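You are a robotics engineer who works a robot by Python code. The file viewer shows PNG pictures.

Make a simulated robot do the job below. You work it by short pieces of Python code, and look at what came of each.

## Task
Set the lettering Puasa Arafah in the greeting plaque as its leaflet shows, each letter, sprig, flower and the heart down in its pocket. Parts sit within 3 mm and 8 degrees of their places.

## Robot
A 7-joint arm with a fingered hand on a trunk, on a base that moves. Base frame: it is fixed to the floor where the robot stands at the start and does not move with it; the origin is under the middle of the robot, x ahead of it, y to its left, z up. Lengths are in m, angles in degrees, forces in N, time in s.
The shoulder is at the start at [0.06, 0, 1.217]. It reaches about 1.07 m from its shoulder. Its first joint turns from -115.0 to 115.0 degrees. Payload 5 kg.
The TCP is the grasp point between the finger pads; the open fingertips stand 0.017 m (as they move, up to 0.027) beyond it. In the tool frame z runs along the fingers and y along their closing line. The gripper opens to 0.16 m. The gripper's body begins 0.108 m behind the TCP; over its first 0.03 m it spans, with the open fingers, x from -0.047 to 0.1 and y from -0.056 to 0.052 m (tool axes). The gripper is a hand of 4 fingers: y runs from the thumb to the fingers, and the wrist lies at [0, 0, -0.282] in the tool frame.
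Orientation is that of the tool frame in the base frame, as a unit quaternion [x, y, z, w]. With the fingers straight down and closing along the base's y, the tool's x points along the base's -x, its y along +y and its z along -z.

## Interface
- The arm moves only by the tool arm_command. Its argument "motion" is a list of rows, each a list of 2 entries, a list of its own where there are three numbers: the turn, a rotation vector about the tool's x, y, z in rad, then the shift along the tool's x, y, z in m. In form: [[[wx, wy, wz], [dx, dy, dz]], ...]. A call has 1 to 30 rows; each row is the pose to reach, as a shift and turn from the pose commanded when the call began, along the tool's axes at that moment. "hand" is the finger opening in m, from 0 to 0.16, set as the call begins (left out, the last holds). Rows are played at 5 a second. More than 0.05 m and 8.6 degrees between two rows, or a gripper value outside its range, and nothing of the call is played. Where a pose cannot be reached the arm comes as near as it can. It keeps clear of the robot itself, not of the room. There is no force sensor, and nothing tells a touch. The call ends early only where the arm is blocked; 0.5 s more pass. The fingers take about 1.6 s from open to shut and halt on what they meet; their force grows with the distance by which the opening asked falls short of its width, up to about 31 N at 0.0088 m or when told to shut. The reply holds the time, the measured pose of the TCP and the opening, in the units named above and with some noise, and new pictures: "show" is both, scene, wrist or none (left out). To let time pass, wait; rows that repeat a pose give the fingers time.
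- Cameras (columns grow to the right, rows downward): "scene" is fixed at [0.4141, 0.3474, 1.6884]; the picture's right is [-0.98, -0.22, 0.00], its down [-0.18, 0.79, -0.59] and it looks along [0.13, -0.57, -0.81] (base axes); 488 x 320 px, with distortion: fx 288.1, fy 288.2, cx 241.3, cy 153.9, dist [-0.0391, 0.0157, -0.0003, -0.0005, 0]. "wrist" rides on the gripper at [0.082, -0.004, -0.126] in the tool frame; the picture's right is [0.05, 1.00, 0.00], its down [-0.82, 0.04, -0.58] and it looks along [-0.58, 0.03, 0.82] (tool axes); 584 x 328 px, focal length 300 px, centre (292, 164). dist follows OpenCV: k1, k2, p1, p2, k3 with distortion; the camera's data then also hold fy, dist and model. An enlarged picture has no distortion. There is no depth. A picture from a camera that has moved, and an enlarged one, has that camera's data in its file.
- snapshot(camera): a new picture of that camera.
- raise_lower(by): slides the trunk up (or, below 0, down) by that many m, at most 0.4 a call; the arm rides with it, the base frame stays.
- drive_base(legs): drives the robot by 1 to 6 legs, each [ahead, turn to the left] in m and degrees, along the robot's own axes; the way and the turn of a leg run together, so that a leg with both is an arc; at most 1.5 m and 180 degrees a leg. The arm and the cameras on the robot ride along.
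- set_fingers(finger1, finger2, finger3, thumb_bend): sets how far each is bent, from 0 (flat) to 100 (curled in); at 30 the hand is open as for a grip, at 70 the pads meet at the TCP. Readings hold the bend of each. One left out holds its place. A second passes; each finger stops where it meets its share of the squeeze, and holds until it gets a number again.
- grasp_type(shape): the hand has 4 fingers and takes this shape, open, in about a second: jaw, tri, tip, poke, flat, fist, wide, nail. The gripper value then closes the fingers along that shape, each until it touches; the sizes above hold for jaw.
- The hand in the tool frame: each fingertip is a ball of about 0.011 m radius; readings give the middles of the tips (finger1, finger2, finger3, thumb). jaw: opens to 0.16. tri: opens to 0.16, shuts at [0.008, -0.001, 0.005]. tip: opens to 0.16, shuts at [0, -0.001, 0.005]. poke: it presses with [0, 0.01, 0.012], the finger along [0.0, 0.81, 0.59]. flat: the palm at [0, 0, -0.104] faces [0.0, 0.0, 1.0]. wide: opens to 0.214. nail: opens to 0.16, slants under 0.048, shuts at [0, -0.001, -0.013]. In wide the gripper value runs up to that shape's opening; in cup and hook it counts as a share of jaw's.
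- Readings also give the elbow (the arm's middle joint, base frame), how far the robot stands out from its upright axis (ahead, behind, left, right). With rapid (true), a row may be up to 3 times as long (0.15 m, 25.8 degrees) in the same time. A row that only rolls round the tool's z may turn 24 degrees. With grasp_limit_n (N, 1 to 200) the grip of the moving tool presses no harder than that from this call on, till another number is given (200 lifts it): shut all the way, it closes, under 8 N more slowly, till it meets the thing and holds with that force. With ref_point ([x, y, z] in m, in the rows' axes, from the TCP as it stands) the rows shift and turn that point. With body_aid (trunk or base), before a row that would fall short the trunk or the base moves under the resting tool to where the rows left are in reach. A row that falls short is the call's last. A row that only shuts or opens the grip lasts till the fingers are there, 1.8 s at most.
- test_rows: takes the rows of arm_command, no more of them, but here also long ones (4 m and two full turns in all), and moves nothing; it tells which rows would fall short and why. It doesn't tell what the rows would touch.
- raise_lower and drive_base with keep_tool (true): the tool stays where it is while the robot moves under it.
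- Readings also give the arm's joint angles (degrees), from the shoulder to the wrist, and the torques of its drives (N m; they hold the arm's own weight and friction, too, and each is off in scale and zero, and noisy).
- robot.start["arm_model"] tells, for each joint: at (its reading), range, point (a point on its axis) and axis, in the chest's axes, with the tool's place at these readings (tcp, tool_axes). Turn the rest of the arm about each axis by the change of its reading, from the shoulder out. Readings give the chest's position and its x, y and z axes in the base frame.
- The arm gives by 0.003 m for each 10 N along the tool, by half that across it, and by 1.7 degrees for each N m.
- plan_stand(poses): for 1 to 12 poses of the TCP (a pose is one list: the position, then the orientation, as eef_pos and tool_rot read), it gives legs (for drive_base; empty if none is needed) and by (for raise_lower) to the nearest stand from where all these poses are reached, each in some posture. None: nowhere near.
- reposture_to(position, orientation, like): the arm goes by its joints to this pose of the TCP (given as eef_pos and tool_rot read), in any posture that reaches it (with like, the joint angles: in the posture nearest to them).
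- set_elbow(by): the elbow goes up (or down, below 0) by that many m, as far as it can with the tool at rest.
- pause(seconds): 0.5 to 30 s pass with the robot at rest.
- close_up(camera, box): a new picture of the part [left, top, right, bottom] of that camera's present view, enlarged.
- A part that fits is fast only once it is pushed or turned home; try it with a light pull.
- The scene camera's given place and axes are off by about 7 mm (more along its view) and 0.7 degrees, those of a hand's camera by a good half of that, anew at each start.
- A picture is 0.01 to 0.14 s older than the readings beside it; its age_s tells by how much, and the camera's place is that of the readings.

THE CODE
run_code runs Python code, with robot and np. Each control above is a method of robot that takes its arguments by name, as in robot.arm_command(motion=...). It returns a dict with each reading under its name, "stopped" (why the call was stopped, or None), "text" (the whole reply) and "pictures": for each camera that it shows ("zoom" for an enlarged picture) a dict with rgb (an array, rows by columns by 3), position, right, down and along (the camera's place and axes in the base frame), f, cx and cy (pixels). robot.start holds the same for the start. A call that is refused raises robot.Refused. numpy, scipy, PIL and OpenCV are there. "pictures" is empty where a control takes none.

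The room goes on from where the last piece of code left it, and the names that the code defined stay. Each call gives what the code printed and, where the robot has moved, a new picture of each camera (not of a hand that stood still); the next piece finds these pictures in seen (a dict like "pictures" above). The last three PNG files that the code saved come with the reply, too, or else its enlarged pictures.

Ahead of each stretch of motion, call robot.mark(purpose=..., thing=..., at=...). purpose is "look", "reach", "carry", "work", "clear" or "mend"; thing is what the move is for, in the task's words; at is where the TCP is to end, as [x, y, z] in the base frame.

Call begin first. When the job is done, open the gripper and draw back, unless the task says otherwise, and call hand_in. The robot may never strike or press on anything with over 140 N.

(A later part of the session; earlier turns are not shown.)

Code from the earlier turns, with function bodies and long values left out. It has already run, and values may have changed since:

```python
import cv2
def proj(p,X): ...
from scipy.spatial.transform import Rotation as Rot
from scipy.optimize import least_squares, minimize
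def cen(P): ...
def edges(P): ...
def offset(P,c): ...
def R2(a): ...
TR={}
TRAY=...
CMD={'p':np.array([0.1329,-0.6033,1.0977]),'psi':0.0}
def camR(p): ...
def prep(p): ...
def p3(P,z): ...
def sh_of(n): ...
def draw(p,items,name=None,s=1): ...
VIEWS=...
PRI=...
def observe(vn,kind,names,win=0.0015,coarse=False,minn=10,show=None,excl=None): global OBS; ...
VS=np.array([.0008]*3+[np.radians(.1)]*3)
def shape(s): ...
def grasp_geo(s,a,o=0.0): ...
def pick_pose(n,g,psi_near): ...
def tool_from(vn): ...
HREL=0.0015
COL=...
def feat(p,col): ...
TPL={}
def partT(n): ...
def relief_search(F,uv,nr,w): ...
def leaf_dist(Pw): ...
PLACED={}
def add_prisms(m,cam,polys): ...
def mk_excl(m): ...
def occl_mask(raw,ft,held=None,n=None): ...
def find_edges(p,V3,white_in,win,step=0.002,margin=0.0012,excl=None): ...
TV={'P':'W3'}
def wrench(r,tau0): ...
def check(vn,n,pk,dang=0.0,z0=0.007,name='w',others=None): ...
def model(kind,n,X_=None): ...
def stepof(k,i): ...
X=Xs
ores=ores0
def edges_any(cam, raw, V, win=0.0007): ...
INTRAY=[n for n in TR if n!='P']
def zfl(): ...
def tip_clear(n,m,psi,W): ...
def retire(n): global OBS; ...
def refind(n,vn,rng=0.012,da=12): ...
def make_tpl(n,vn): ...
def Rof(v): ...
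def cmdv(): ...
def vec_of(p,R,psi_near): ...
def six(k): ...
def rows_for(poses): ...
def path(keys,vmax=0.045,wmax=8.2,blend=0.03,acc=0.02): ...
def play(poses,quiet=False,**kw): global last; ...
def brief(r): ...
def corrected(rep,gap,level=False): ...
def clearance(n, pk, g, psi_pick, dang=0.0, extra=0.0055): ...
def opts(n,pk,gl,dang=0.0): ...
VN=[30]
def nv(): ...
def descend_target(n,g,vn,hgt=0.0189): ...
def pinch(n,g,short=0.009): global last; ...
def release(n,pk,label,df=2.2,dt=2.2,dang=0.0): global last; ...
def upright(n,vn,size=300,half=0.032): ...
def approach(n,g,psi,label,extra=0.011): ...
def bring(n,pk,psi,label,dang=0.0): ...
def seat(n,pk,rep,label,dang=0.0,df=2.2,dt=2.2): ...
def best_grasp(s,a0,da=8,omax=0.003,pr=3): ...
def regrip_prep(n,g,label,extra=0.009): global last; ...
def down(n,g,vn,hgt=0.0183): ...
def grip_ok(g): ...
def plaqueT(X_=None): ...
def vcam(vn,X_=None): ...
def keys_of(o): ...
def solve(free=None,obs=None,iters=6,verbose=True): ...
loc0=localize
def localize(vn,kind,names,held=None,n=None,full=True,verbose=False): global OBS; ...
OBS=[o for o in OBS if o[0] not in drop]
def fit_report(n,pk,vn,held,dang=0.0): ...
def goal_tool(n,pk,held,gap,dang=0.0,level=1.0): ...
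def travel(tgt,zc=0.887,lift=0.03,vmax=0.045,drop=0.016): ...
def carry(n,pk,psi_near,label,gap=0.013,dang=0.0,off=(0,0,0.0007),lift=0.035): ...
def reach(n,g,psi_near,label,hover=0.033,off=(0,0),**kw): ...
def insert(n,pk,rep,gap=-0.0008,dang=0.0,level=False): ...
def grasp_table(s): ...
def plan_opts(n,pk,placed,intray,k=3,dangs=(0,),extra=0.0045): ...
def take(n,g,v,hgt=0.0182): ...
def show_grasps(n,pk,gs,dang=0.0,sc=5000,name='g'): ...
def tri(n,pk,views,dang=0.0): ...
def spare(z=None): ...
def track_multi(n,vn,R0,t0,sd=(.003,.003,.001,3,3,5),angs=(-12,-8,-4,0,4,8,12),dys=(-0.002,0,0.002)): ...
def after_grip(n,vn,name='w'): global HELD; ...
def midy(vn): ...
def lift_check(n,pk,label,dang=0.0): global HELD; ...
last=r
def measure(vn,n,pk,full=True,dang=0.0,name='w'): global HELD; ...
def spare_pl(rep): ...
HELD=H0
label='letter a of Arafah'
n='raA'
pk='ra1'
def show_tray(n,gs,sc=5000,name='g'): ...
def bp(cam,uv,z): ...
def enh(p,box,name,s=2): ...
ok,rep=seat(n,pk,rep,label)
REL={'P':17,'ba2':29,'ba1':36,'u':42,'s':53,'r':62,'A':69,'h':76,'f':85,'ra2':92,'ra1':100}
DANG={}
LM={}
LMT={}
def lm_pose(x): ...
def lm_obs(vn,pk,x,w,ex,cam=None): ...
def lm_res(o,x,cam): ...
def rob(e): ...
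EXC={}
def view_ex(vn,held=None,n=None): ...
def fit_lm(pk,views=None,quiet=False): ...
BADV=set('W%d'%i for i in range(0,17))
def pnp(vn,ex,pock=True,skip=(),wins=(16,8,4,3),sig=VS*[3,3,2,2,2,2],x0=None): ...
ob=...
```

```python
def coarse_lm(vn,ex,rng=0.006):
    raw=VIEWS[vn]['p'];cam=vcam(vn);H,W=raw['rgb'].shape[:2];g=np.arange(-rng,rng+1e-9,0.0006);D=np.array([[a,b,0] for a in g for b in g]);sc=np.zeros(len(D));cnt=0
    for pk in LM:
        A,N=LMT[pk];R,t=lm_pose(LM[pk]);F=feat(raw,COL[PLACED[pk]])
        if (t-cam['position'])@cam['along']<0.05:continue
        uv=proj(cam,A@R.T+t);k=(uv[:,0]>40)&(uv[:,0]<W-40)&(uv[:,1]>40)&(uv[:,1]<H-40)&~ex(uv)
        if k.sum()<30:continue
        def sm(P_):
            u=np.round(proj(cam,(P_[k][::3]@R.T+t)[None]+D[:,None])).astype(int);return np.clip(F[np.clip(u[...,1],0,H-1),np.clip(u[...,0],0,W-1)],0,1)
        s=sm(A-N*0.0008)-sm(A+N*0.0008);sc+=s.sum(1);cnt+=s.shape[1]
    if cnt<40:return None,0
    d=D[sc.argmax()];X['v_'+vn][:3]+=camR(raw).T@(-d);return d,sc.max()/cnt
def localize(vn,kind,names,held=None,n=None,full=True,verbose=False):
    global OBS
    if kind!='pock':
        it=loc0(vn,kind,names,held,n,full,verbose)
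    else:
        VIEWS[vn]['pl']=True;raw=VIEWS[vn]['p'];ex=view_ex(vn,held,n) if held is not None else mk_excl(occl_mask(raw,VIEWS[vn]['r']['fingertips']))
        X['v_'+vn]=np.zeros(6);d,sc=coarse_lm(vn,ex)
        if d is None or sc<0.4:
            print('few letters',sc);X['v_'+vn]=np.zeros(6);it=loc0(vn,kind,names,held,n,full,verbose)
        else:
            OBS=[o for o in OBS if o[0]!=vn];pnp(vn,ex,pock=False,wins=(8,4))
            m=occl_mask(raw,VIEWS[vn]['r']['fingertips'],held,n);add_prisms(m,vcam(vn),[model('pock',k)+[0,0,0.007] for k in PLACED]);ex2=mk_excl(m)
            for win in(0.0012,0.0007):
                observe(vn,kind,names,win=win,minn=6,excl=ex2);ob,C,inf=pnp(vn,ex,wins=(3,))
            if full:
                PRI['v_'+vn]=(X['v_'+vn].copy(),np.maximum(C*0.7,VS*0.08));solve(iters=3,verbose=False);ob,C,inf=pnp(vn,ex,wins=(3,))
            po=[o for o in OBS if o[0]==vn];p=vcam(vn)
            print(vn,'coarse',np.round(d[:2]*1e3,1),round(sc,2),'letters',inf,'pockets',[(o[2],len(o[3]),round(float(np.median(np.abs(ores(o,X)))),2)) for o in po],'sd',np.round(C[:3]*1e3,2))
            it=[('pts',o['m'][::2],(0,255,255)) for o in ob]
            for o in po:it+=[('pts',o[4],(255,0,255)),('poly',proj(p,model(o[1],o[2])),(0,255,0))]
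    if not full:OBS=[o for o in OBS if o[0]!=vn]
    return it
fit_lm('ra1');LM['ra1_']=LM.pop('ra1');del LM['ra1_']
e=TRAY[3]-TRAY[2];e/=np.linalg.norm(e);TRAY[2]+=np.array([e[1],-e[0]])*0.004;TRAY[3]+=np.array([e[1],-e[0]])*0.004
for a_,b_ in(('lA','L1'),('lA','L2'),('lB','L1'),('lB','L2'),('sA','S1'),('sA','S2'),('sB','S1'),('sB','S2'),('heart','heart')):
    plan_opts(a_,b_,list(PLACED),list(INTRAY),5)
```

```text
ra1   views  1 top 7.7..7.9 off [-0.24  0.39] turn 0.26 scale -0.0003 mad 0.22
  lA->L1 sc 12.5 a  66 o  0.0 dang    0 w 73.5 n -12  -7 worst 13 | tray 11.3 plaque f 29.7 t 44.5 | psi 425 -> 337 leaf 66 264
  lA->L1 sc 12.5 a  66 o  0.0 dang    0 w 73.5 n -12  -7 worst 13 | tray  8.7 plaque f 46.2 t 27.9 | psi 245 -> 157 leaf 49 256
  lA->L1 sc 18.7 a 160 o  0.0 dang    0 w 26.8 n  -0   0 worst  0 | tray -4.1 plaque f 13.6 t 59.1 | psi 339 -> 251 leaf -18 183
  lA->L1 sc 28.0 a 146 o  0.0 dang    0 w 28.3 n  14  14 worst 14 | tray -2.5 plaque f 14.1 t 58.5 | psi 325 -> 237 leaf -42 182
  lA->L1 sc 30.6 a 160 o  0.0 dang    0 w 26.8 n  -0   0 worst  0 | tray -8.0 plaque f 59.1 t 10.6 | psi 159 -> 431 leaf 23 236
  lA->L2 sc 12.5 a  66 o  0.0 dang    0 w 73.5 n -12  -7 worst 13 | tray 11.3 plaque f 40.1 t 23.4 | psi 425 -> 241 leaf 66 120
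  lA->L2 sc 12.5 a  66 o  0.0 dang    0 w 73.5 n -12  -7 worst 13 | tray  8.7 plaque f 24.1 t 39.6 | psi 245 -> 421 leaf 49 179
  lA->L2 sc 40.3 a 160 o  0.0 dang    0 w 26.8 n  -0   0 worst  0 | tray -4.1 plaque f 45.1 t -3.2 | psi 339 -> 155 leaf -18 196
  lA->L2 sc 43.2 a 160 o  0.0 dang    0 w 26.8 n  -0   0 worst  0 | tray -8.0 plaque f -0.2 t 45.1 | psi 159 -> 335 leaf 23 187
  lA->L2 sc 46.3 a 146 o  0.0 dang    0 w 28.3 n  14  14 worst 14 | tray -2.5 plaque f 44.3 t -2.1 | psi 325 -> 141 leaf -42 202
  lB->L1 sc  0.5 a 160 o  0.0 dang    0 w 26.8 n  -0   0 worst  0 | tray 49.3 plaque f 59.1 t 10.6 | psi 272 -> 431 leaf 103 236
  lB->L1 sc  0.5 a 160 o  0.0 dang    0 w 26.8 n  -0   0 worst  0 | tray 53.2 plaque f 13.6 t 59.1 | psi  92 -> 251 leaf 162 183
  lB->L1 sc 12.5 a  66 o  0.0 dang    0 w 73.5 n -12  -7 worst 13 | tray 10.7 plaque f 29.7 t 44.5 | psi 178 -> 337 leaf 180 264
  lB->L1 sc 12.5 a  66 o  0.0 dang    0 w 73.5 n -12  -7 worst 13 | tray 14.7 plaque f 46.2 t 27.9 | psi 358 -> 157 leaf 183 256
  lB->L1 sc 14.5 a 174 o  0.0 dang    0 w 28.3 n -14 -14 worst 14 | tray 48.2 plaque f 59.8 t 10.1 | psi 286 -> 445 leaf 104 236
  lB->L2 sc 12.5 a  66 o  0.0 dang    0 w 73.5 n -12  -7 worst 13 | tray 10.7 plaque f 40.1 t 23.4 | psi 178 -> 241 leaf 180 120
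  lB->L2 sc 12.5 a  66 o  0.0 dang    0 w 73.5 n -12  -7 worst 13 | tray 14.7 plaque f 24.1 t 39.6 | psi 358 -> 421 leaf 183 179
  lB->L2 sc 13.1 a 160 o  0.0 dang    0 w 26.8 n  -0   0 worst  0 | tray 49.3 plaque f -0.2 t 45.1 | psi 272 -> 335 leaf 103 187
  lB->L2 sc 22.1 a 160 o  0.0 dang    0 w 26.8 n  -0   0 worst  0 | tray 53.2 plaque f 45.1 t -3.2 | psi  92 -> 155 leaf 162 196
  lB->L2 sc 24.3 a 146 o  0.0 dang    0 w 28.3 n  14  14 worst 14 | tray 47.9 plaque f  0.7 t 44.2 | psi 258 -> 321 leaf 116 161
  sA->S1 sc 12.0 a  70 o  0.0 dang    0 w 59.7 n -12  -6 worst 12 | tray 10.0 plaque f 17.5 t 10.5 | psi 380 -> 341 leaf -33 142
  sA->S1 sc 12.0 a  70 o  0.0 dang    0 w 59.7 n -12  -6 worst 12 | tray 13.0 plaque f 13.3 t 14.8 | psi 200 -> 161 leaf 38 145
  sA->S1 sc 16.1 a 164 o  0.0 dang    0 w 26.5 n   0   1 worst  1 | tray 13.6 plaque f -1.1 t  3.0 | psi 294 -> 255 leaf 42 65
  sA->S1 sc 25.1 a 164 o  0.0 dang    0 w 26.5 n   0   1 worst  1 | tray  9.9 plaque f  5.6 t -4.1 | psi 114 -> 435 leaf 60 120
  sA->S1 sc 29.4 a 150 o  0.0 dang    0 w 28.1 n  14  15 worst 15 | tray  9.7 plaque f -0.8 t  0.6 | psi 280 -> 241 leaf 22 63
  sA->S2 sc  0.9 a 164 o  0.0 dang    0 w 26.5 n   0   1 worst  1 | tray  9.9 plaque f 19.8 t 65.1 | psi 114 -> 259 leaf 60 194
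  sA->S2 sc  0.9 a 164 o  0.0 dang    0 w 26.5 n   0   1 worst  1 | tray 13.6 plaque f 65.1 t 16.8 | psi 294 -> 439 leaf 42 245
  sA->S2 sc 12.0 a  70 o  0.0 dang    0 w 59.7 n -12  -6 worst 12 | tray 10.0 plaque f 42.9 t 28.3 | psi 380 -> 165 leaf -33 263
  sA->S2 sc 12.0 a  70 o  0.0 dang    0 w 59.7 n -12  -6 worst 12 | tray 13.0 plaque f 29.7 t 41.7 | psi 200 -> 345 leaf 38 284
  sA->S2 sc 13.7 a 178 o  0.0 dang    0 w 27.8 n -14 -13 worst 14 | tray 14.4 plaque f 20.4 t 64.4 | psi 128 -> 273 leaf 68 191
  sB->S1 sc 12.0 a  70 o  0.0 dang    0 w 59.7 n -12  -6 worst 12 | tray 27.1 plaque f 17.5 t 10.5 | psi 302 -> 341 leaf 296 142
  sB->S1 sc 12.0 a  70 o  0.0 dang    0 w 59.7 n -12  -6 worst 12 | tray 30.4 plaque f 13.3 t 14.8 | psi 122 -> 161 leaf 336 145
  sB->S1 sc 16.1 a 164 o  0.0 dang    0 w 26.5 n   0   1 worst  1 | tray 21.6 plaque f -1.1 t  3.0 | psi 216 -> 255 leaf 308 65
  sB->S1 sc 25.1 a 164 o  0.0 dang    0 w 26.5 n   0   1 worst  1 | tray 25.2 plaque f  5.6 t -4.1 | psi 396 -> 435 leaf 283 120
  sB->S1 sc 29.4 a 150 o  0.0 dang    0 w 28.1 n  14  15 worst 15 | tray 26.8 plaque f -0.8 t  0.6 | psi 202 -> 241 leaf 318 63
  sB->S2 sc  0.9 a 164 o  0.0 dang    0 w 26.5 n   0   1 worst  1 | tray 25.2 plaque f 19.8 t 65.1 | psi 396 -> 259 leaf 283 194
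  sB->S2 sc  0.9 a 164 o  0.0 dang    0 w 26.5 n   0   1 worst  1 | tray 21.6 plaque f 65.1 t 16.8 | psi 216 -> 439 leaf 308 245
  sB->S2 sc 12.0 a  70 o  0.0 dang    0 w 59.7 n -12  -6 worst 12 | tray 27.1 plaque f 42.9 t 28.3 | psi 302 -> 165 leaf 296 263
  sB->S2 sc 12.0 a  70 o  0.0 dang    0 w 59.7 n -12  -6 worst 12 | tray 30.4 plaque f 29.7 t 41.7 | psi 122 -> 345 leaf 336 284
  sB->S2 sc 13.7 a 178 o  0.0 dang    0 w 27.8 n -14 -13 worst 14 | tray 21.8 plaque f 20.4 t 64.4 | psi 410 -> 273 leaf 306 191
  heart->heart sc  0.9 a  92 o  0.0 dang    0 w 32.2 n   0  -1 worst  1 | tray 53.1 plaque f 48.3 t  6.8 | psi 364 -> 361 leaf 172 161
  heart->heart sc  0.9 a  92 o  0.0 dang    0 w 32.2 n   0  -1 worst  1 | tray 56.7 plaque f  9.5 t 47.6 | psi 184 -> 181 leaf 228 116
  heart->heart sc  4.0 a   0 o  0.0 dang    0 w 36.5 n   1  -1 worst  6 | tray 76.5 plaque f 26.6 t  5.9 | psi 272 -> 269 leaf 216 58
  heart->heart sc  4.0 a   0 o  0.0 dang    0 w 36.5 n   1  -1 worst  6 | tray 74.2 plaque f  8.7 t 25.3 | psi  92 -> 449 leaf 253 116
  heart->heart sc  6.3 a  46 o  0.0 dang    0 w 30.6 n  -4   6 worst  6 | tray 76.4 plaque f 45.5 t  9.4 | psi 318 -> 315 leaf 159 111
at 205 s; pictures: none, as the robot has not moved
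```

```python
PEND=[None]
def approach(n,g,psi,label,extra=0.011,moved=False):
    f=last['fingertips'];cur=f[1][1]-f[3][1]-0.024;want=float(g['w']+extra)
    if want>=cur-0.001: reach(n,g,psi,label,hand=want);PEND[0]=None
    else: reach(n,g,psi,label);PEND[0]=want
    v=nv()
    if moved: refind_poly(n,v);MOVED.discard(n)
    it=localize(v,'part',[k for k in INTRAY if k not in MOVED]);TV[n]=v;print('tpl',make_tpl(n,v))
    it.append(('pts',proj(vcam(v),TPL[n][0]@partT(n)[0].T+partT(n)[1]),(0,255,255)))
    draw(VIEWS[v]['p'],it,'hov');print(last['fingertips'][1],last['fingertips'][3],[(o[2],len(o[3])) for o in OBS if o[0]==v]);return v
def refind_poly(n,vn,rng=0.008,da=10):
    p=vcam(vn);f=prep(VIEWS[vn]['p']);val=np.log(f.min(-1)+15);H,W=val.shape;x0=X['t_'+n].copy();best=(-9,None)
    g=np.arange(-rng,rng+1e-9,0.0006);D=np.array([[a,b,0] for a in g for b in g])
    for a in np.arange(-da,da+0.1,1.0):
        X['t_'+n]=x0+[0,0,a];V=model('part',n);k=np.maximum(1,(edges(V[:,:2])[2]/0.003).astype(int));S=[]
        for c in(-0.0008,0.0008):
            Q=offset(V[:,:2],c);P_=p3(np.concatenate([Q[i]+np.outer((np.arange(k[i])+0.5)/k[i],Q[(i+1)%len(Q)]-Q[i]) for i in range(len(Q))]),V[0,2])
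            u=np.round(proj(p,P_[None]+D[:,None])).astype(int);S.append(val[np.clip(u[...,1],0,H-1),np.clip(u[...,0],0,W-1)])
        sc=np.clip(S[0]-S[1],-0.3,0.4).mean(1);i=sc.argmax()
        if sc[i]>best[0]:best=(sc[i],x0+[D[i,0],D[i,1],a])
    X['t_'+n]=best[1];print('refind',n,round(best[0],2),np.round((best[1]-x0)*[1e3,1e3,1],1))
def down(n,g,vn,hgt=0.0183):
    t_=descend_target(n,g,vn,hgt);k=t_.copy();k[2]=min(k[2]+0.016,CMD['p'][2]-0.002);kw={} if PEND[0] is None else dict(hand=PEND[0]);PEND[0]=None
    play(path([k,t_],vmax=0.014,acc=0.007,blend=0.01),grasp_limit_n=8,**kw)
    v=nv();localize(v,'part',[k for k in INTRAY if k not in MOVED],full=False);tp,_,Rt=tool_from(v);m,psi=pick_pose(n,g,CMD['psi'])
    print('tool-floor %.1f'%((tp[2]-zfl())*1e3),'aim in tool',np.round(Rt.T[:2]@(np.r_[m,tp[2]]-tp)*1e3,1),'tips',last['fingertips']);return v,tp[2]-zfl()
def take(n,g,v,hgt=0.0182):
    v,hh=down(n,g,v,hgt)
    for i in range(2):
        if 0.0170<hh<0.0190:break
        t_=cmdv()+[0,0,hgt-hh,0,0,0];play([t_,t_]);v=nv();localize(v,'part',[k for k in INTRAY if k not in MOVED],full=False);hh=tool_from(v)[0][2]-zfl();print('tool-floor %.1f'%(hh*1e3))
    v=pinch(n,g,0.010);return grip_ok(g)
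MOVED={'lA'};old=retire('lA');print(old,PRI.get('t_lA'))
n='lB';pk='L1';label='long sprig';g=grasp_geo('L1',160,0.0);clearance(n,pk,g,272)
v=approach(n,g,272,label,extra=0.011);spare(zfl()+0.018)
```

```text
lA#1 None
lB->L1 a=160 w=26.8 n=(0, 0) psi 272 -> 431 | tray f,t [103.3  53.4] rim [66.4 48.3] | plaque f,t [58.6 11.1] | leaflet 103 236
to [  0.5181  -0.4331   0.8617 272.1074   0.       0.    ] 12 rows, bow 0.00, leaflet 110.3 mm, every row is in reach
t 207.5 stop None err [ 1.4  0.5 -1. ] psi 272.4 bend [0.0, 55.0, 0.0, 57.0] q [ 21  41  24 121 -46  29  13] tau2 -17.32
W101 coarse [-1.4  2.2] 0.31 n 121 mad 0.40 v [ 0.5  1.4 -0.4] [-0.07  0.13 -0.11]
tpl 375
[0.0001, 0.0403, 0.0055] [-0.0002, -0.0367, 0.0047] [('heart', 36), ('lB', 85)]
finger 1 [0.0299, 0.1258, -0.0171] bottom z 0.8344 over floor 24.8 nearest (0.029002309118462806, 'lA') rim -28.0
finger 3 [-0.0299, 0.1259, -0.0164] bottom z 0.8337 over floor 24.1 nearest (0.04928245553449258, 'lA') rim -86.7
at 208 s; pictures: scene, wrist, hov.png
```

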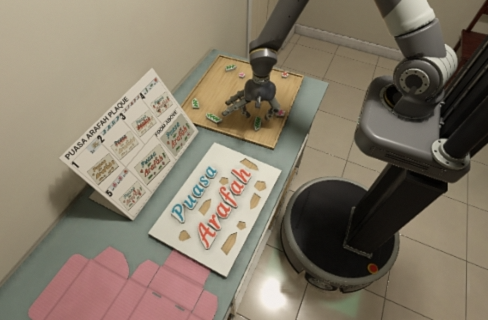

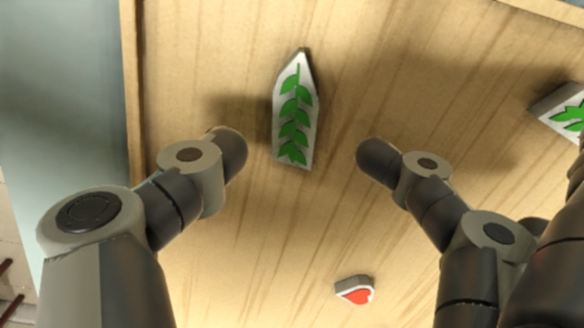

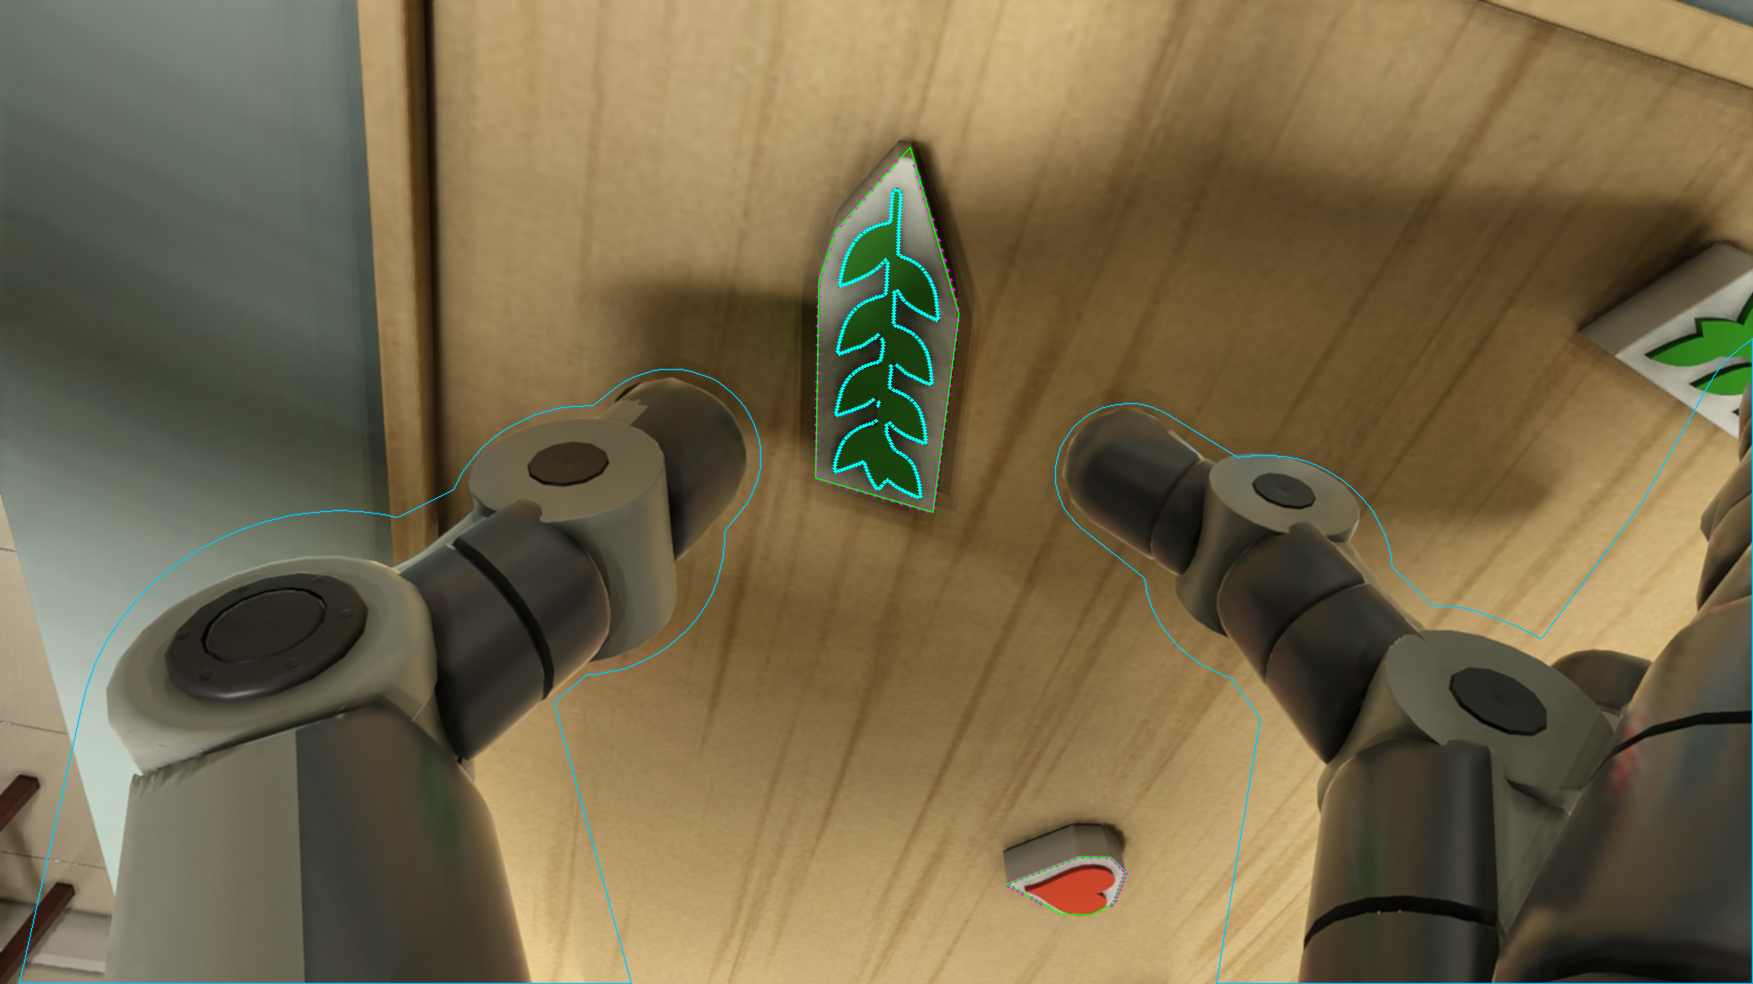

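```python
def fwood(p):
    if 'fw' not in p:
        f=cv2.GaussianBlur(p['rgb'].astype(np.float32),(0,0),0.9);S=f.sum(-1)+25;p['fw']=((f[...,0]-f[...,2])/S)/0.2+0.05
    return p['fw']
def rim_pts(x):
    V=x[:8].reshape(4,2);P=[];N=[];I=[]
    for i in range(4):
        a,b=V[i],V[(i+1)%4];s=np.linspace(0.02,0.98,110);d=(b-a)/np.linalg.norm(b-a);nr=np.array([d[1],-d[0]]);nr*=np.sign((a-V.mean(0))@nr)
        P.append(p3(a+np.outer(s,b-a),x[8]));N.append(np.tile(np.r_[nr,0],(110,1)))
    return np.vstack(P),np.vstack(N)
def rim_obs(vn,x,w,cam=None):
    raw=VIEWS[vn]['p'];cam=cam or vcam(vn);P,N=rim_pts(x);H,W=raw['rgb'].shape[:2]
    ex=mk_excl(cv2.dilate(occl_mask(raw,VIEWS[vn]['r']['fingertips']),np.ones((25,25),np.uint8)))
    i=np.nonzero((((P-cam['position'])@cam['along'])>0.05)&(((cam['position']-P)*N).sum(1)<-0.01))[0];uv=proj(cam,P[i])
    k=(uv[:,0]>25)&(uv[:,0]<W-25)&(uv[:,1]>25)&(uv[:,1]<H-25)&~ex(uv);i=i[k];uv=uv[k]
    if len(i)<8:return None
    tg=proj(cam,P[i]+np.cross(N[i],[0,0,1.])*1e-4)-uv;tg/=np.linalg.norm(tg,axis=1,keepdims=True);nr=np.stack([-tg[:,1],tg[:,0]],-1)
    nr*=np.sign(((proj(cam,P[i]+N[i]*1e-4)-uv)*nr).sum(1))[:,None];d,ok=relief_search(fwood(raw),uv,nr,w)
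    if ok.sum()<8:return None
    return dict(vn=vn,i=i[ok],m=(uv+nr*d[:,None])[ok],nr=nr[ok],fr=ok.mean())
def rim_res(o,x,cam):return ((proj(cam,rim_pts(x)[0][o['i']])-o['m'])*o['nr']).sum(1)
tv=sorted({o[0] for o in OBS if o[1]=='part' and o[0][0]=='W'},key=lambda s:int(s[1:]));print(tv)
tray=TRAY+(X['t_A'][:2]-TR['A'][:2]);RIM=np.r_[offset(tray if cv2.contourArea(tray.astype(np.float32),True)>0 else tray[::-1],0.008).ravel(),zfl()+0.008];cams={vn:vcam(vn) for vn in tv}
for w in(20,10,4):
    ob=[o for o in(rim_obs(vn,RIM,w,cams[vn]) for vn in tv) if o];x0=RIM.copy()
    s=least_squares(lambda y:np.r_[np.concatenate([rob(rim_res(o,x0+y*0.005,cams[o['vn']])/(w/4))*0.4 for o in ob]),y],np.zeros(9));RIM=x0+s.x*0.005
print(RIM.round(4),(RIM[8]-zfl())*1e3)
for o in ob:
    r=rim_res(o,RIM,cams[o['vn']]);print(o['vn'],[(int(e_),int((o['i']//110==e_).sum()),round(float(np.median(r[o['i']//110==e_])),1)) for e_ in np.unique(o['i']//110)])
draw(VIEWS[v]['p'],[('pts',ob[-1]['m'],(255,0,255))],'a')
```

```text
['W1', 'W2', 'W3', 'W18', 'W22', 'W30', 'W37', 'W43', 'W46', 'W54', 'W63', 'W70', 'W77', 'W86', 'W93', 'W101']
Traceback (most recent call last):
  File "code128", line 25, in <module>
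    ob=[o for o in(rim_obs(vn,RIM,w,cams[vn]) for vn in tv) if o];x0=RIM.copy()
                  ^^^^^^^^^^^^^^^^^^^^^^^^^^^^^^^^^^^^^^^^^
  File "code128", line 25, in <genexpr>
    ob=[o for o in(rim_obs(vn,RIM,w,cams[vn]) for vn in tv) if o];x0=RIM.copy()
                   ~~~~~~~^^^^^^^^^^^^^^^^^^^
  File "code128", line 13, in rim_obs
    ex=mk_excl(cv2.dilate(occl_mask(raw,VIEWS[vn]['r']['fingertips']),np.ones((25,25),np.uint8)))
                                        ~~~~~~~~~^^^^^
KeyError: 'r'
at 208 s; pictures: none, as the robot has not moved
```

```python
tv=[vn for vn in tv if 'r' in VIEWS[vn]]
for w in(20,10,4):
    ob=[o for o in(rim_obs(vn,RIM,w,cams[vn]) for vn in tv) if o];x0=RIM.copy()
    s=least_squares(lambda y:np.r_[np.concatenate([rob(rim_res(o,x0+y*0.005,cams[o['vn']])/(w/4))*0.4 for o in ob]),y],np.zeros(9));RIM=x0+s.x*0.005
print(RIM.round(4),(RIM[8]-zfl())*1e3)
for o in ob:
    r=rim_res(o,RIM,cams[o['vn']]);print(o['vn'],[(int(e_),int((o['i']//110==e_).sum()),round(float(np.median(r[o['i']//110==e_])),1)) for e_ in np.unique(o['i']//110)])
draw(VIEWS[v]['p'],[('pts',ob[-1]['m'],(255,0,255))],'a')
```

```text
[ 0.4335 -0.3286  0.363  -0.7776  0.7969 -0.8464  0.8678 -0.3968  0.8162] 6.545563201200477
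W18 [(0, 13, -0.2)]
W22 [(0, 10, 0.9)]
W30 [(2, 28, 0.6)]
W37 [(1, 26, -0.1), (2, 9, -0.3)]
W43 [(2, 25, -0.2)]
W46 [(2, 12, 0.0)]
W54 [(2, 31, -0.6)]
W77 [(2, 11, -1.0)]
W86 [(1, 22, 0.1)]
W93 [(1, 33, 0.1), (2, 50, 0.1)]
W101 [(0, 23, -0.1)]
at 208 s; pictures: a.png
```

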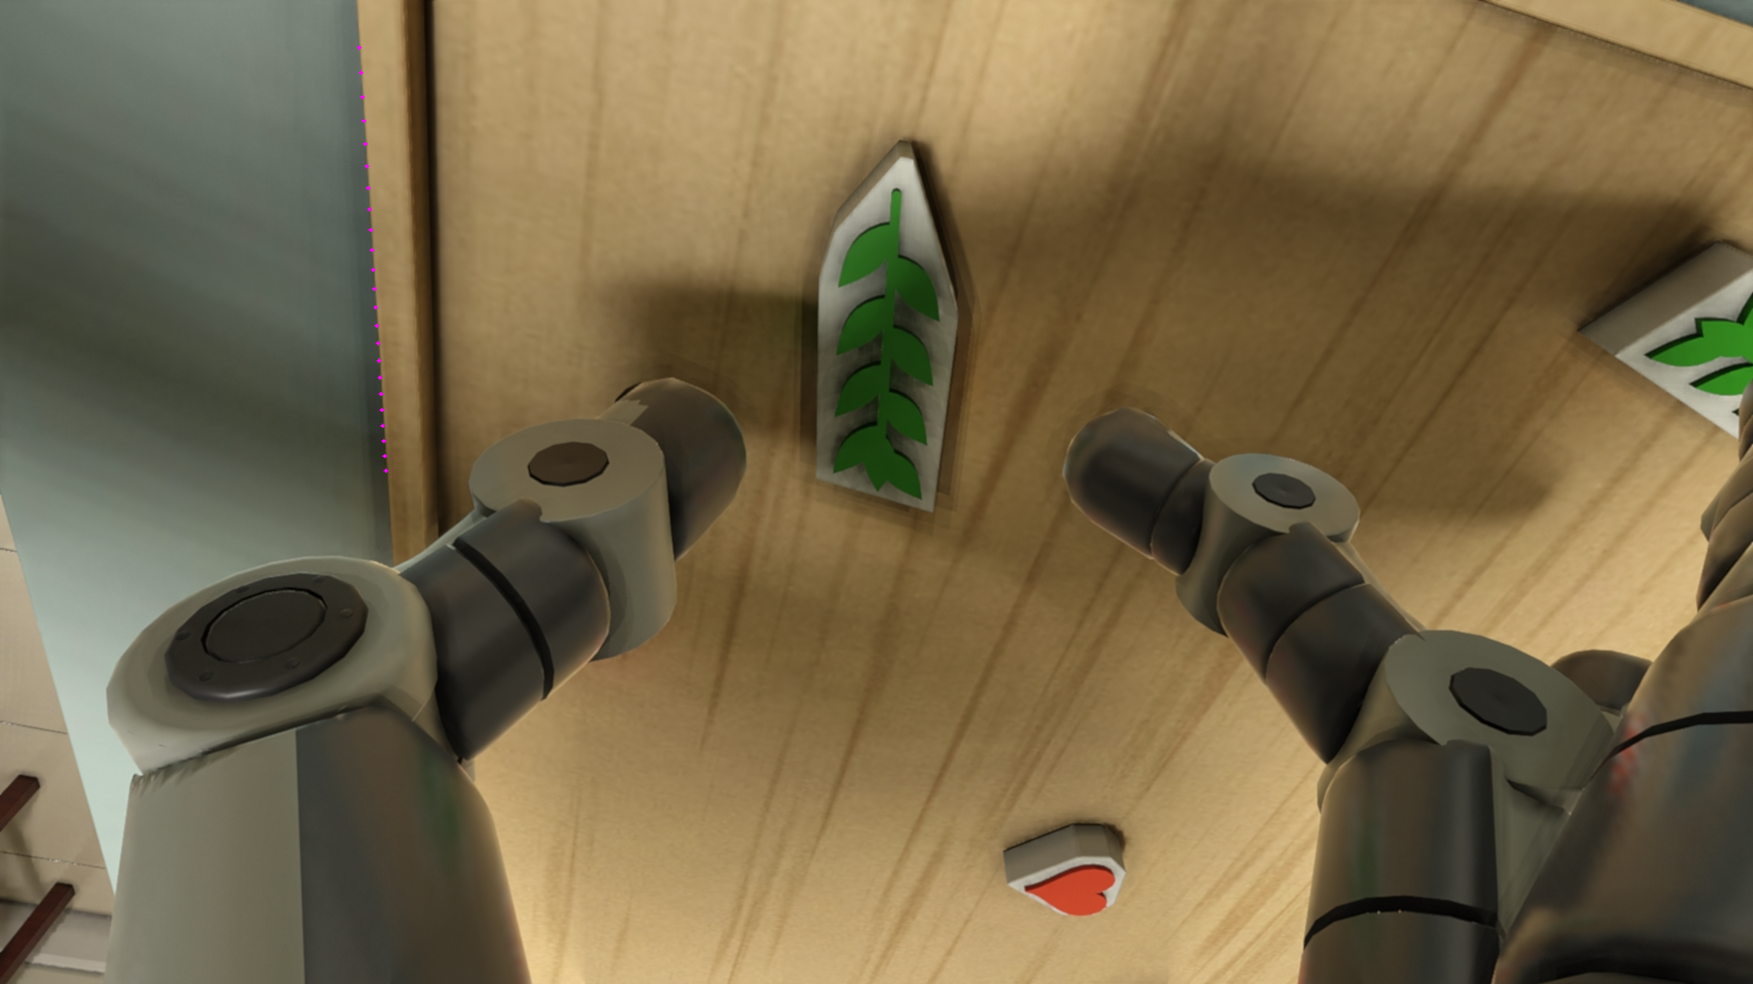

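```python
def pnp_tray(vn,sig=VS*[2,2,1.5,1.5,1.5,1.5]):
    key='v_'+vn;x=X[key].copy();po=[o for o in OBS if o[0]==vn]
    for w in(8,4):
        X[key]=x;o=rim_obs(vn,RIM,w)
        if o:k=o['i']//110!=3;o=dict(i=o['i'][k],m=o['m'][k],nr=o['nr'][k]) if k.sum()>5 else None
        def res(y):
            X[key]=y*sig;cam=vcam(vn)
            return np.concatenate([y]+([rob(rim_res(o,RIM,cam)/0.8)*0.4] if o else [])+[rob(ores(q,X,cam))*0.55 for q in po])
        s=least_squares(res,x/sig);x=s.x*sig
    X[key]=x;C=np.linalg.inv(s.jac.T@s.jac)*np.outer(sig,sig);J=[]
    p0=tool_from(vn)[0]
    for i in range(6):X[key]=x+np.eye(6)[i]*1e-5;J.append((tool_from(vn)[0]-p0)/1e-5)
    X[key]=x;J=np.array(J).T
    print('  rim',0 if not o else len(o['i']),'' if not o else 'mad %.2f'%np.median(np.abs(rim_res(o,RIM,vcam(vn)))),'v',np.round(x[:3]*1e3,1),'tool sd',np.round(np.sqrt(np.diag(J@C@J.T))*1e3,2))
    return np.sqrt(np.diag(C))
loc_pock=localize
def localize(vn,kind,names,held=None,n=None,full=True,verbose=False):
    global OBS
    if kind=='pock':return loc_pock(vn,kind,names,held,n,full,verbose)
    it=loc0(vn,kind,names,held,n,False,verbose);C=pnp_tray(vn)
    if full:PRI['v_'+vn]=(X['v_'+vn].copy(),np.maximum(C*0.8,VS*0.1));solve(iters=3,verbose=False);pnp_tray(vn)
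    else:OBS=[o for o in OBS if o[0]!=vn]
    return it
pnp_tray(v);print(make_tpl(n,v))
if take(n,g,v):
    print(lift_check(n,pk,label),HELD[1])
```

```text
rim 23 mad 0.19 v [ 0.4  1.4 -0.4] tool sd [0.08 0.08 0.16]
375
shift [ -0.8   0.9 -32.7] -0.29 nearest fb 53.4 mm, rim 47.3 mm
t 209.0 stop None err [ 1.3 -0.3 -1.2] psi 272.1 bend [0.0, 61.0, 1.0, 61.0] q [ 17  45  20 120 -48  24  18] tau2 -19.19
W102 coarse [-1.4 -0.2] 0.39 n 97 mad 0.61 v [ 0.7 -0.6 -0. ] [-0.04  0.16  0.07]
  rim 20 mad 0.35 v [ 0.6 -0.5 -0.2] tool sd [0.03 0.09 0.12]
tool-floor 18.5 aim in tool [-0.5  0.3] tips [[0.0297, 0.1255, -0.0155], [-0.0003, 0.0292, 0.0059], [-0.0293, 0.1253, -0.0144], [0.0009, -0.0311, 0.0047]]
t 210.3 stop None err [ 1.3 -0.4 -0.8] psi 272.1 bend [3.0, 64.0, 0.0, 65.0] q [ 17  45  20 120 -48  24  18] tau2 -18.05
N 65.8 [-0.0001, 0.0234, 0.007] [0.0002, -0.0225, 0.0045] centres-w 19.1
d [-0.  0.  0.] mm rot [ 0.01 -0.   -0.  ]  n 370/375 mad 0.22 sd [0.15 0.02 0.24 0.29 0.19 0.04] [0.1 0.8 6. ]
moved in pinch [0.1 0.6 0.1] [0.8 0.1 0.3] seen 0.99
t 211.2 stop None err [ 0.2  0.  -2. ] psi 272.1 bend [5.0, 63.0, 0.0, 65.0] q [ 18  44  21 121 -47  26  16] tau2 -17.81
[[0.0298, 0.1206, -0.0103], [-0.0001, 0.0234, 0.007], [-0.0303, 0.1298, -0.0194], [-0.0001, -0.0219, 0.0041]]
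d [-0.  0.  0.] mm rot [ 0.01 -0.    0.  ]  n 365/375 mad 0.31 sd [0.16 0.02 0.26 0.3  0.2  0.04] [0.1 1.4 5.8]
moved in lift [ 0.   0.6 -0.1] [ 1.   0.1 -0. ]
True [0.0001 0.0014 0.0058]
at 211 s; pictures: scene, wrist, w.png
```

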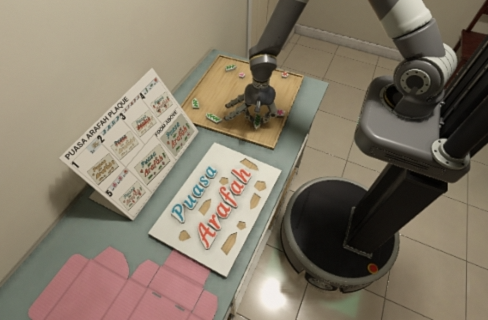

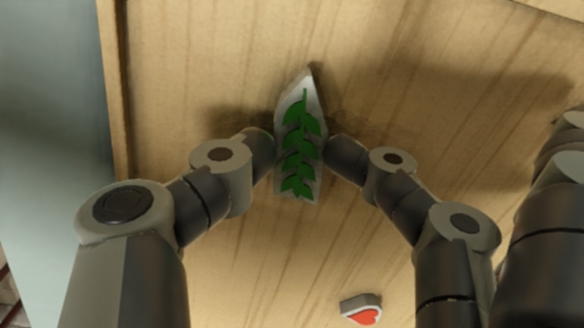

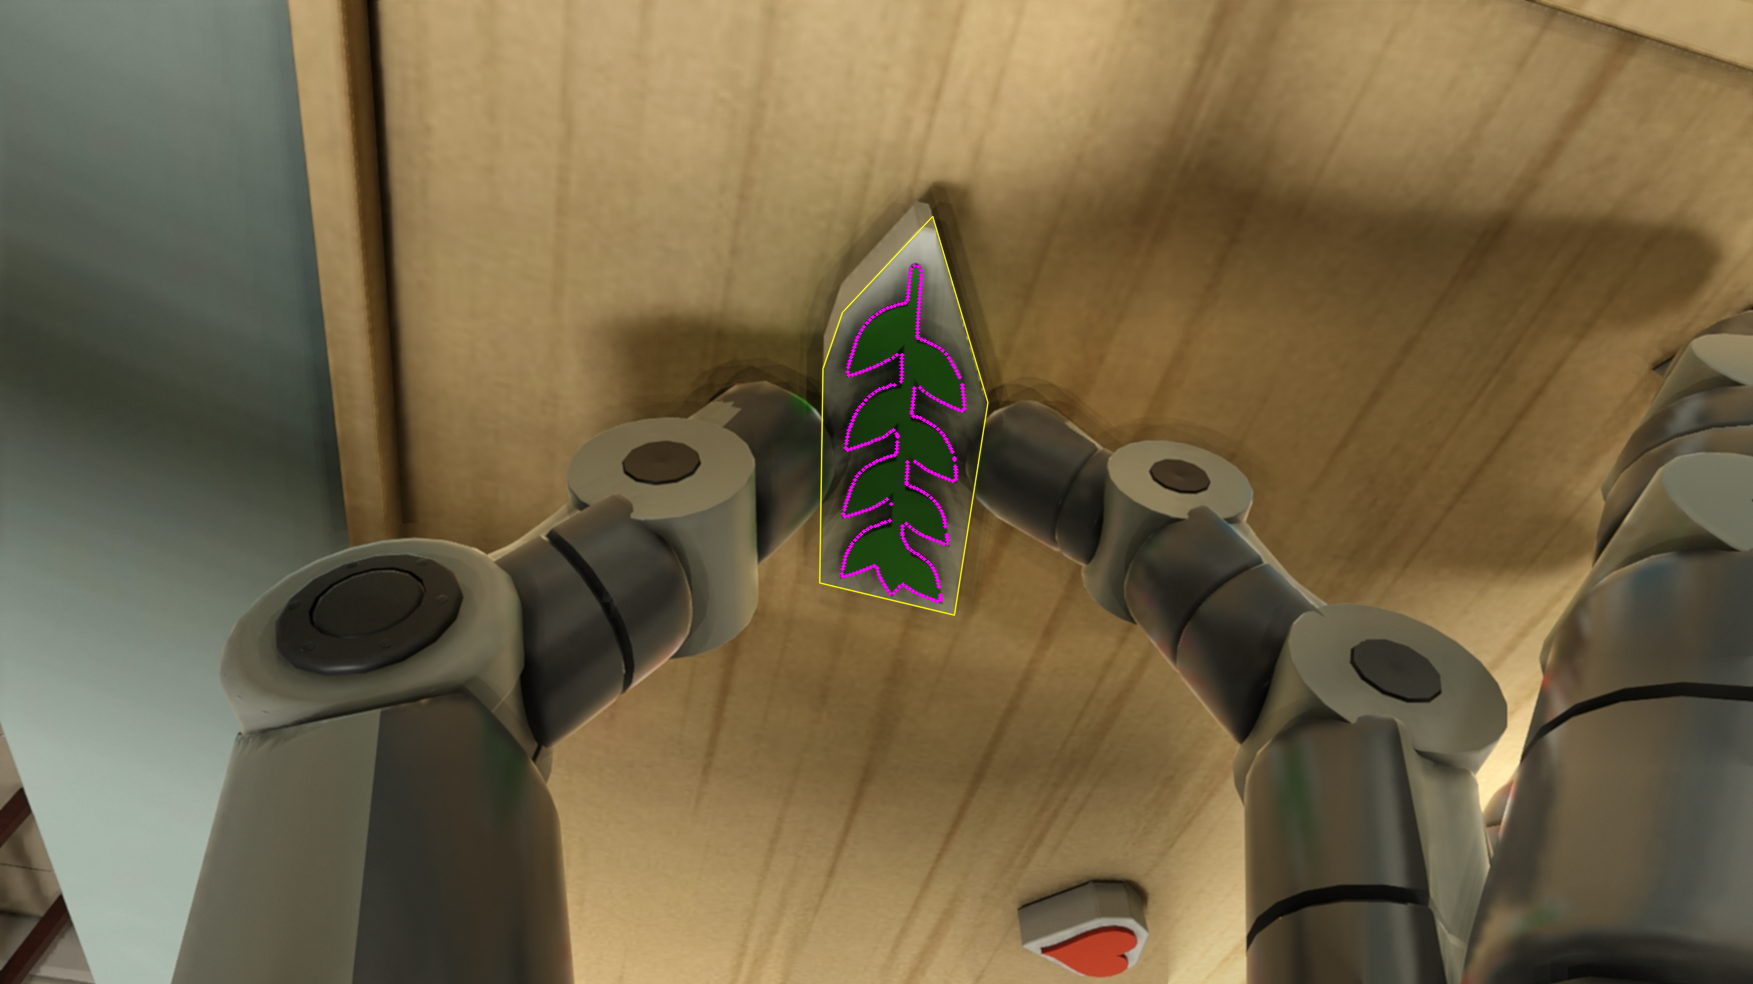

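```python
rep=bring(n,pk,431,label);spare_pl(rep)
```

```text
to [  0.5099   0.0667   0.8481 431.1761  -2.2765  -0.4999] 23 rows, bow 0.00, leaflet 108.0 mm, every row is in reach
t 216.3 stop None err [0.5 0.2 0.1] psi 71.2 bend [5.0, 63.0, 0.0, 65.0] q [-22  66  48  90 -72  60 -98] tau2 -21.96
d [-0.03  0.    0.05] mm rot [-0.   -0.04  0.  ]  n 375/375 mad 0.29 sd [0.15 0.02 0.25 0.3  0.19 0.04] [-0.3  1.5  6.5]
W105 coarse [-0.   1.2] 0.77 letters [('r', 214, 0.38), ('A', 310, 0.36)] pockets [('S1', 27, 0.13), ('L1', 30, 0.34), ('heart', 16, 0.52), ('fs', 20, 0.39)] sd [0.21 0.16 0.15]
held d [ 0.    0.   -0.03] mm rot [-0.04  0.02  0.01]  n 375/375 mad 0.29 sd [0.15 0.02 0.24 0.3  0.19 0.04] [-0.3  1.5  6.4]
lB: off [0.79 0.61] mm, turn 0.01, gap 11.88..12.21, margin -0.38, tilt [-0.2 -0.2] | tips above [13.  12.2] | tool-cmd [ 0.66  0.14 -1.04] -0.04
finger 1 bend 5.0 over plaque at seat 22.6 [(0.1647, 'r'), (0.1667, 'A')]
finger 3 bend 0.0 over plaque at seat 32.4 [(0.1693, 'A'), (0.1804, 'r')]
at 216 s; pictures: scene, wrist, w.png
```

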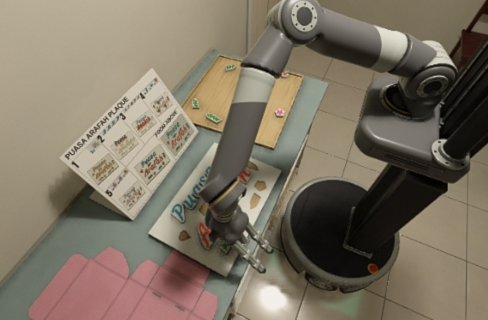

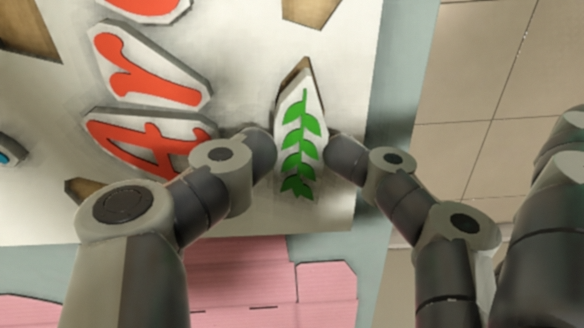

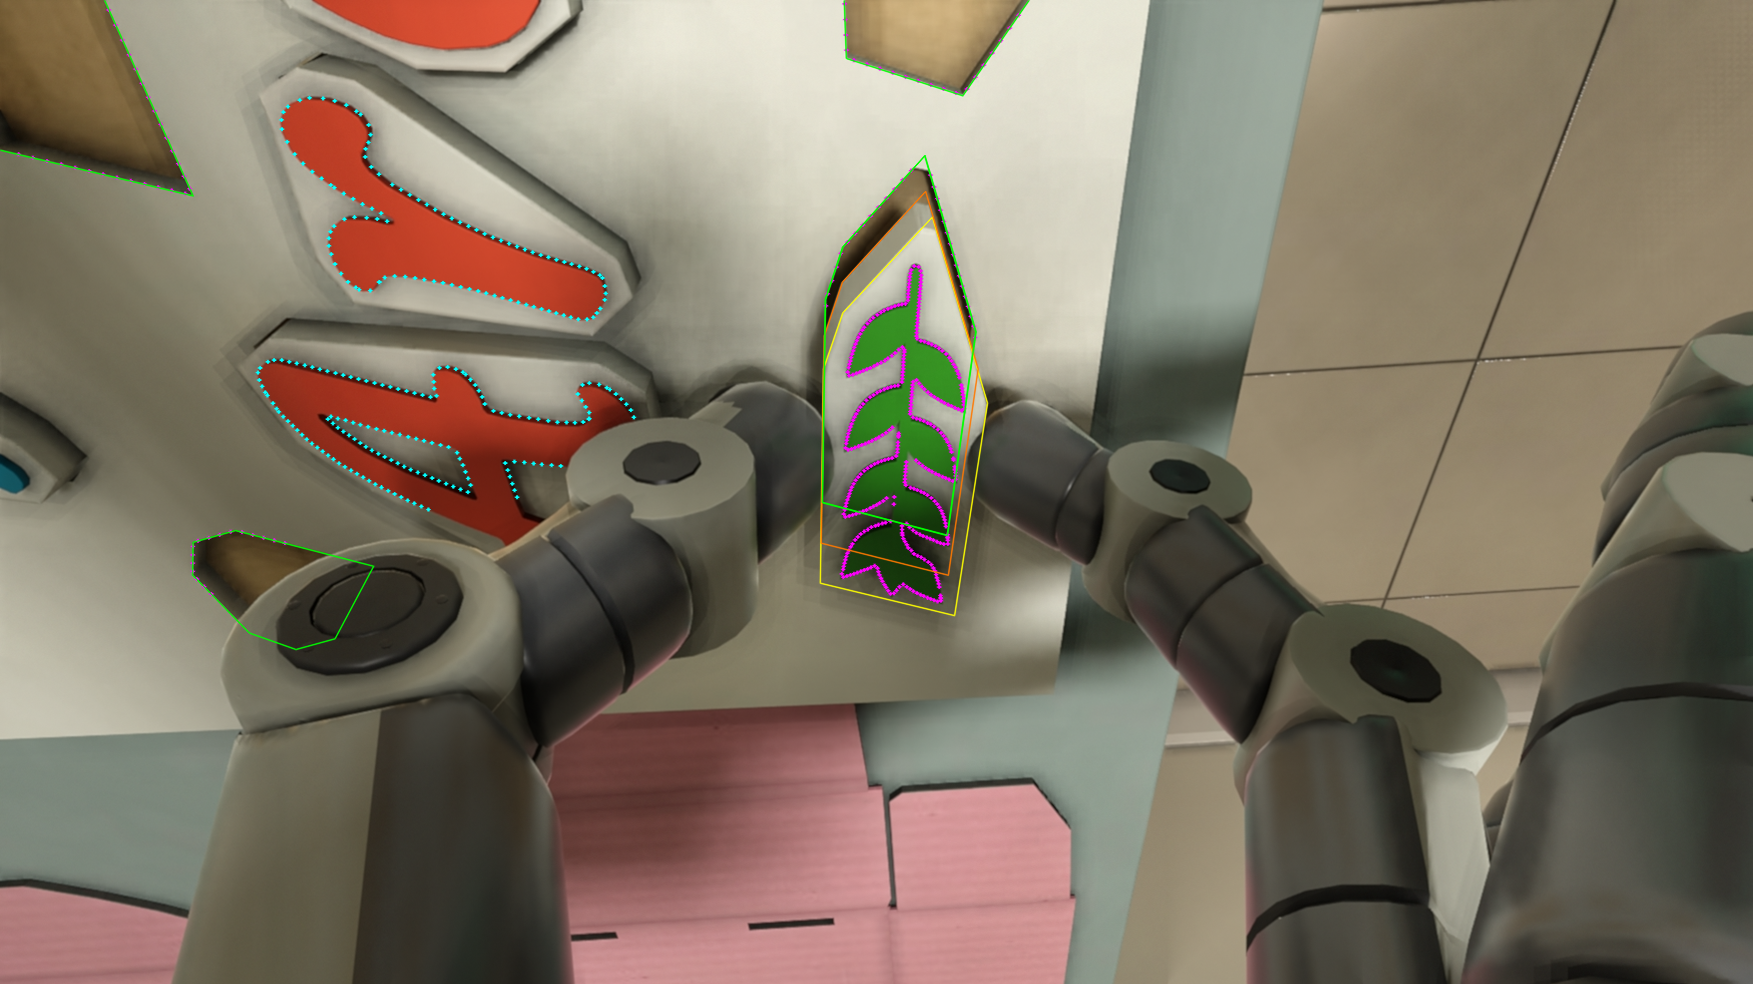

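```python
rel0=release
def release(n,pk,label,df=2.2,dt=2.2,dang=0.0):
    ok=rel0(n,pk,label,df,dt,dang);REL[pk]=VN[0];DANG[pk]=dang;return ok
ok,rep=seat(n,pk,rep,label)
```

```text
t 217.5 stop None err [ 0.4  2.3 -0.2] psi 71.2 bend [5.0, 63.0, 0.0, 65.0] q [-22  67  47  90 -73  59 -97] tau2 -22.31
d [ 0.   -0.   -0.01] mm rot [ 0.  0. -0.]  n 375/375 mad 0.27 sd [0.15 0.02 0.24 0.3  0.19 0.04] [-0.3  1.6  6.3]
W106 coarse [1.2 2.4] 0.71 letters [('r', 213, 0.34), ('A', 239, 0.35)] pockets [('S1', 24, 0.13), ('L1', 19, 0.83), ('heart', 14, 0.69), ('fs', 21, 0.27)] sd [0.2  0.14 0.16]
held d [ 0. -0. -0.] mm rot [0. 0. 0.]  n 375/375 mad 0.27 sd [0.14 0.02 0.24 0.3  0.19 0.04] [-0.3  1.6  6.3]
lB: off [-0.83  0.48] mm, turn -0.06, gap -0.03..0.41, margin -0.42, tilt [-0.5 -0.1] | tips above [0.6 0.2] | tool-cmd [-0.05  0.71 -0.67] -0.09
t 218.8 stop None err [0.6 2.3 0.1] psi 71.0 bend [14.0, 61.0, 0.0, 63.0] q [-22  67  48  90 -73  59 -97] tau2 -22.62
[-0.0005, 0.0236, 0.0074] [-0.0001, -0.0219, 0.0041] -> [0.0002, 0.0279, 0.0067] [-0.0002, -0.0268, 0.0042]
W107 coarse [1.2 2.4] 0.67 letters [('r', 214, 0.35), ('A', 222, 0.32)] pockets [('S1', 24, 0.17), ('heart', 10, 0.53), ('fs', 21, 0.39)] sd [0.2  0.16 0.17]
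check lB top above plaque 7.9..8.0 mm off [0.07 0.29] d [0.07 0.29 0.98] mm rot [ 0.08 -0.03  0.33]  n 375/375 mad 0.28 sd [0.03 0.15 0.26 0.21 0.31 0.04]
DOWN
at 219 s; pictures: scene, wrist, w.png
```

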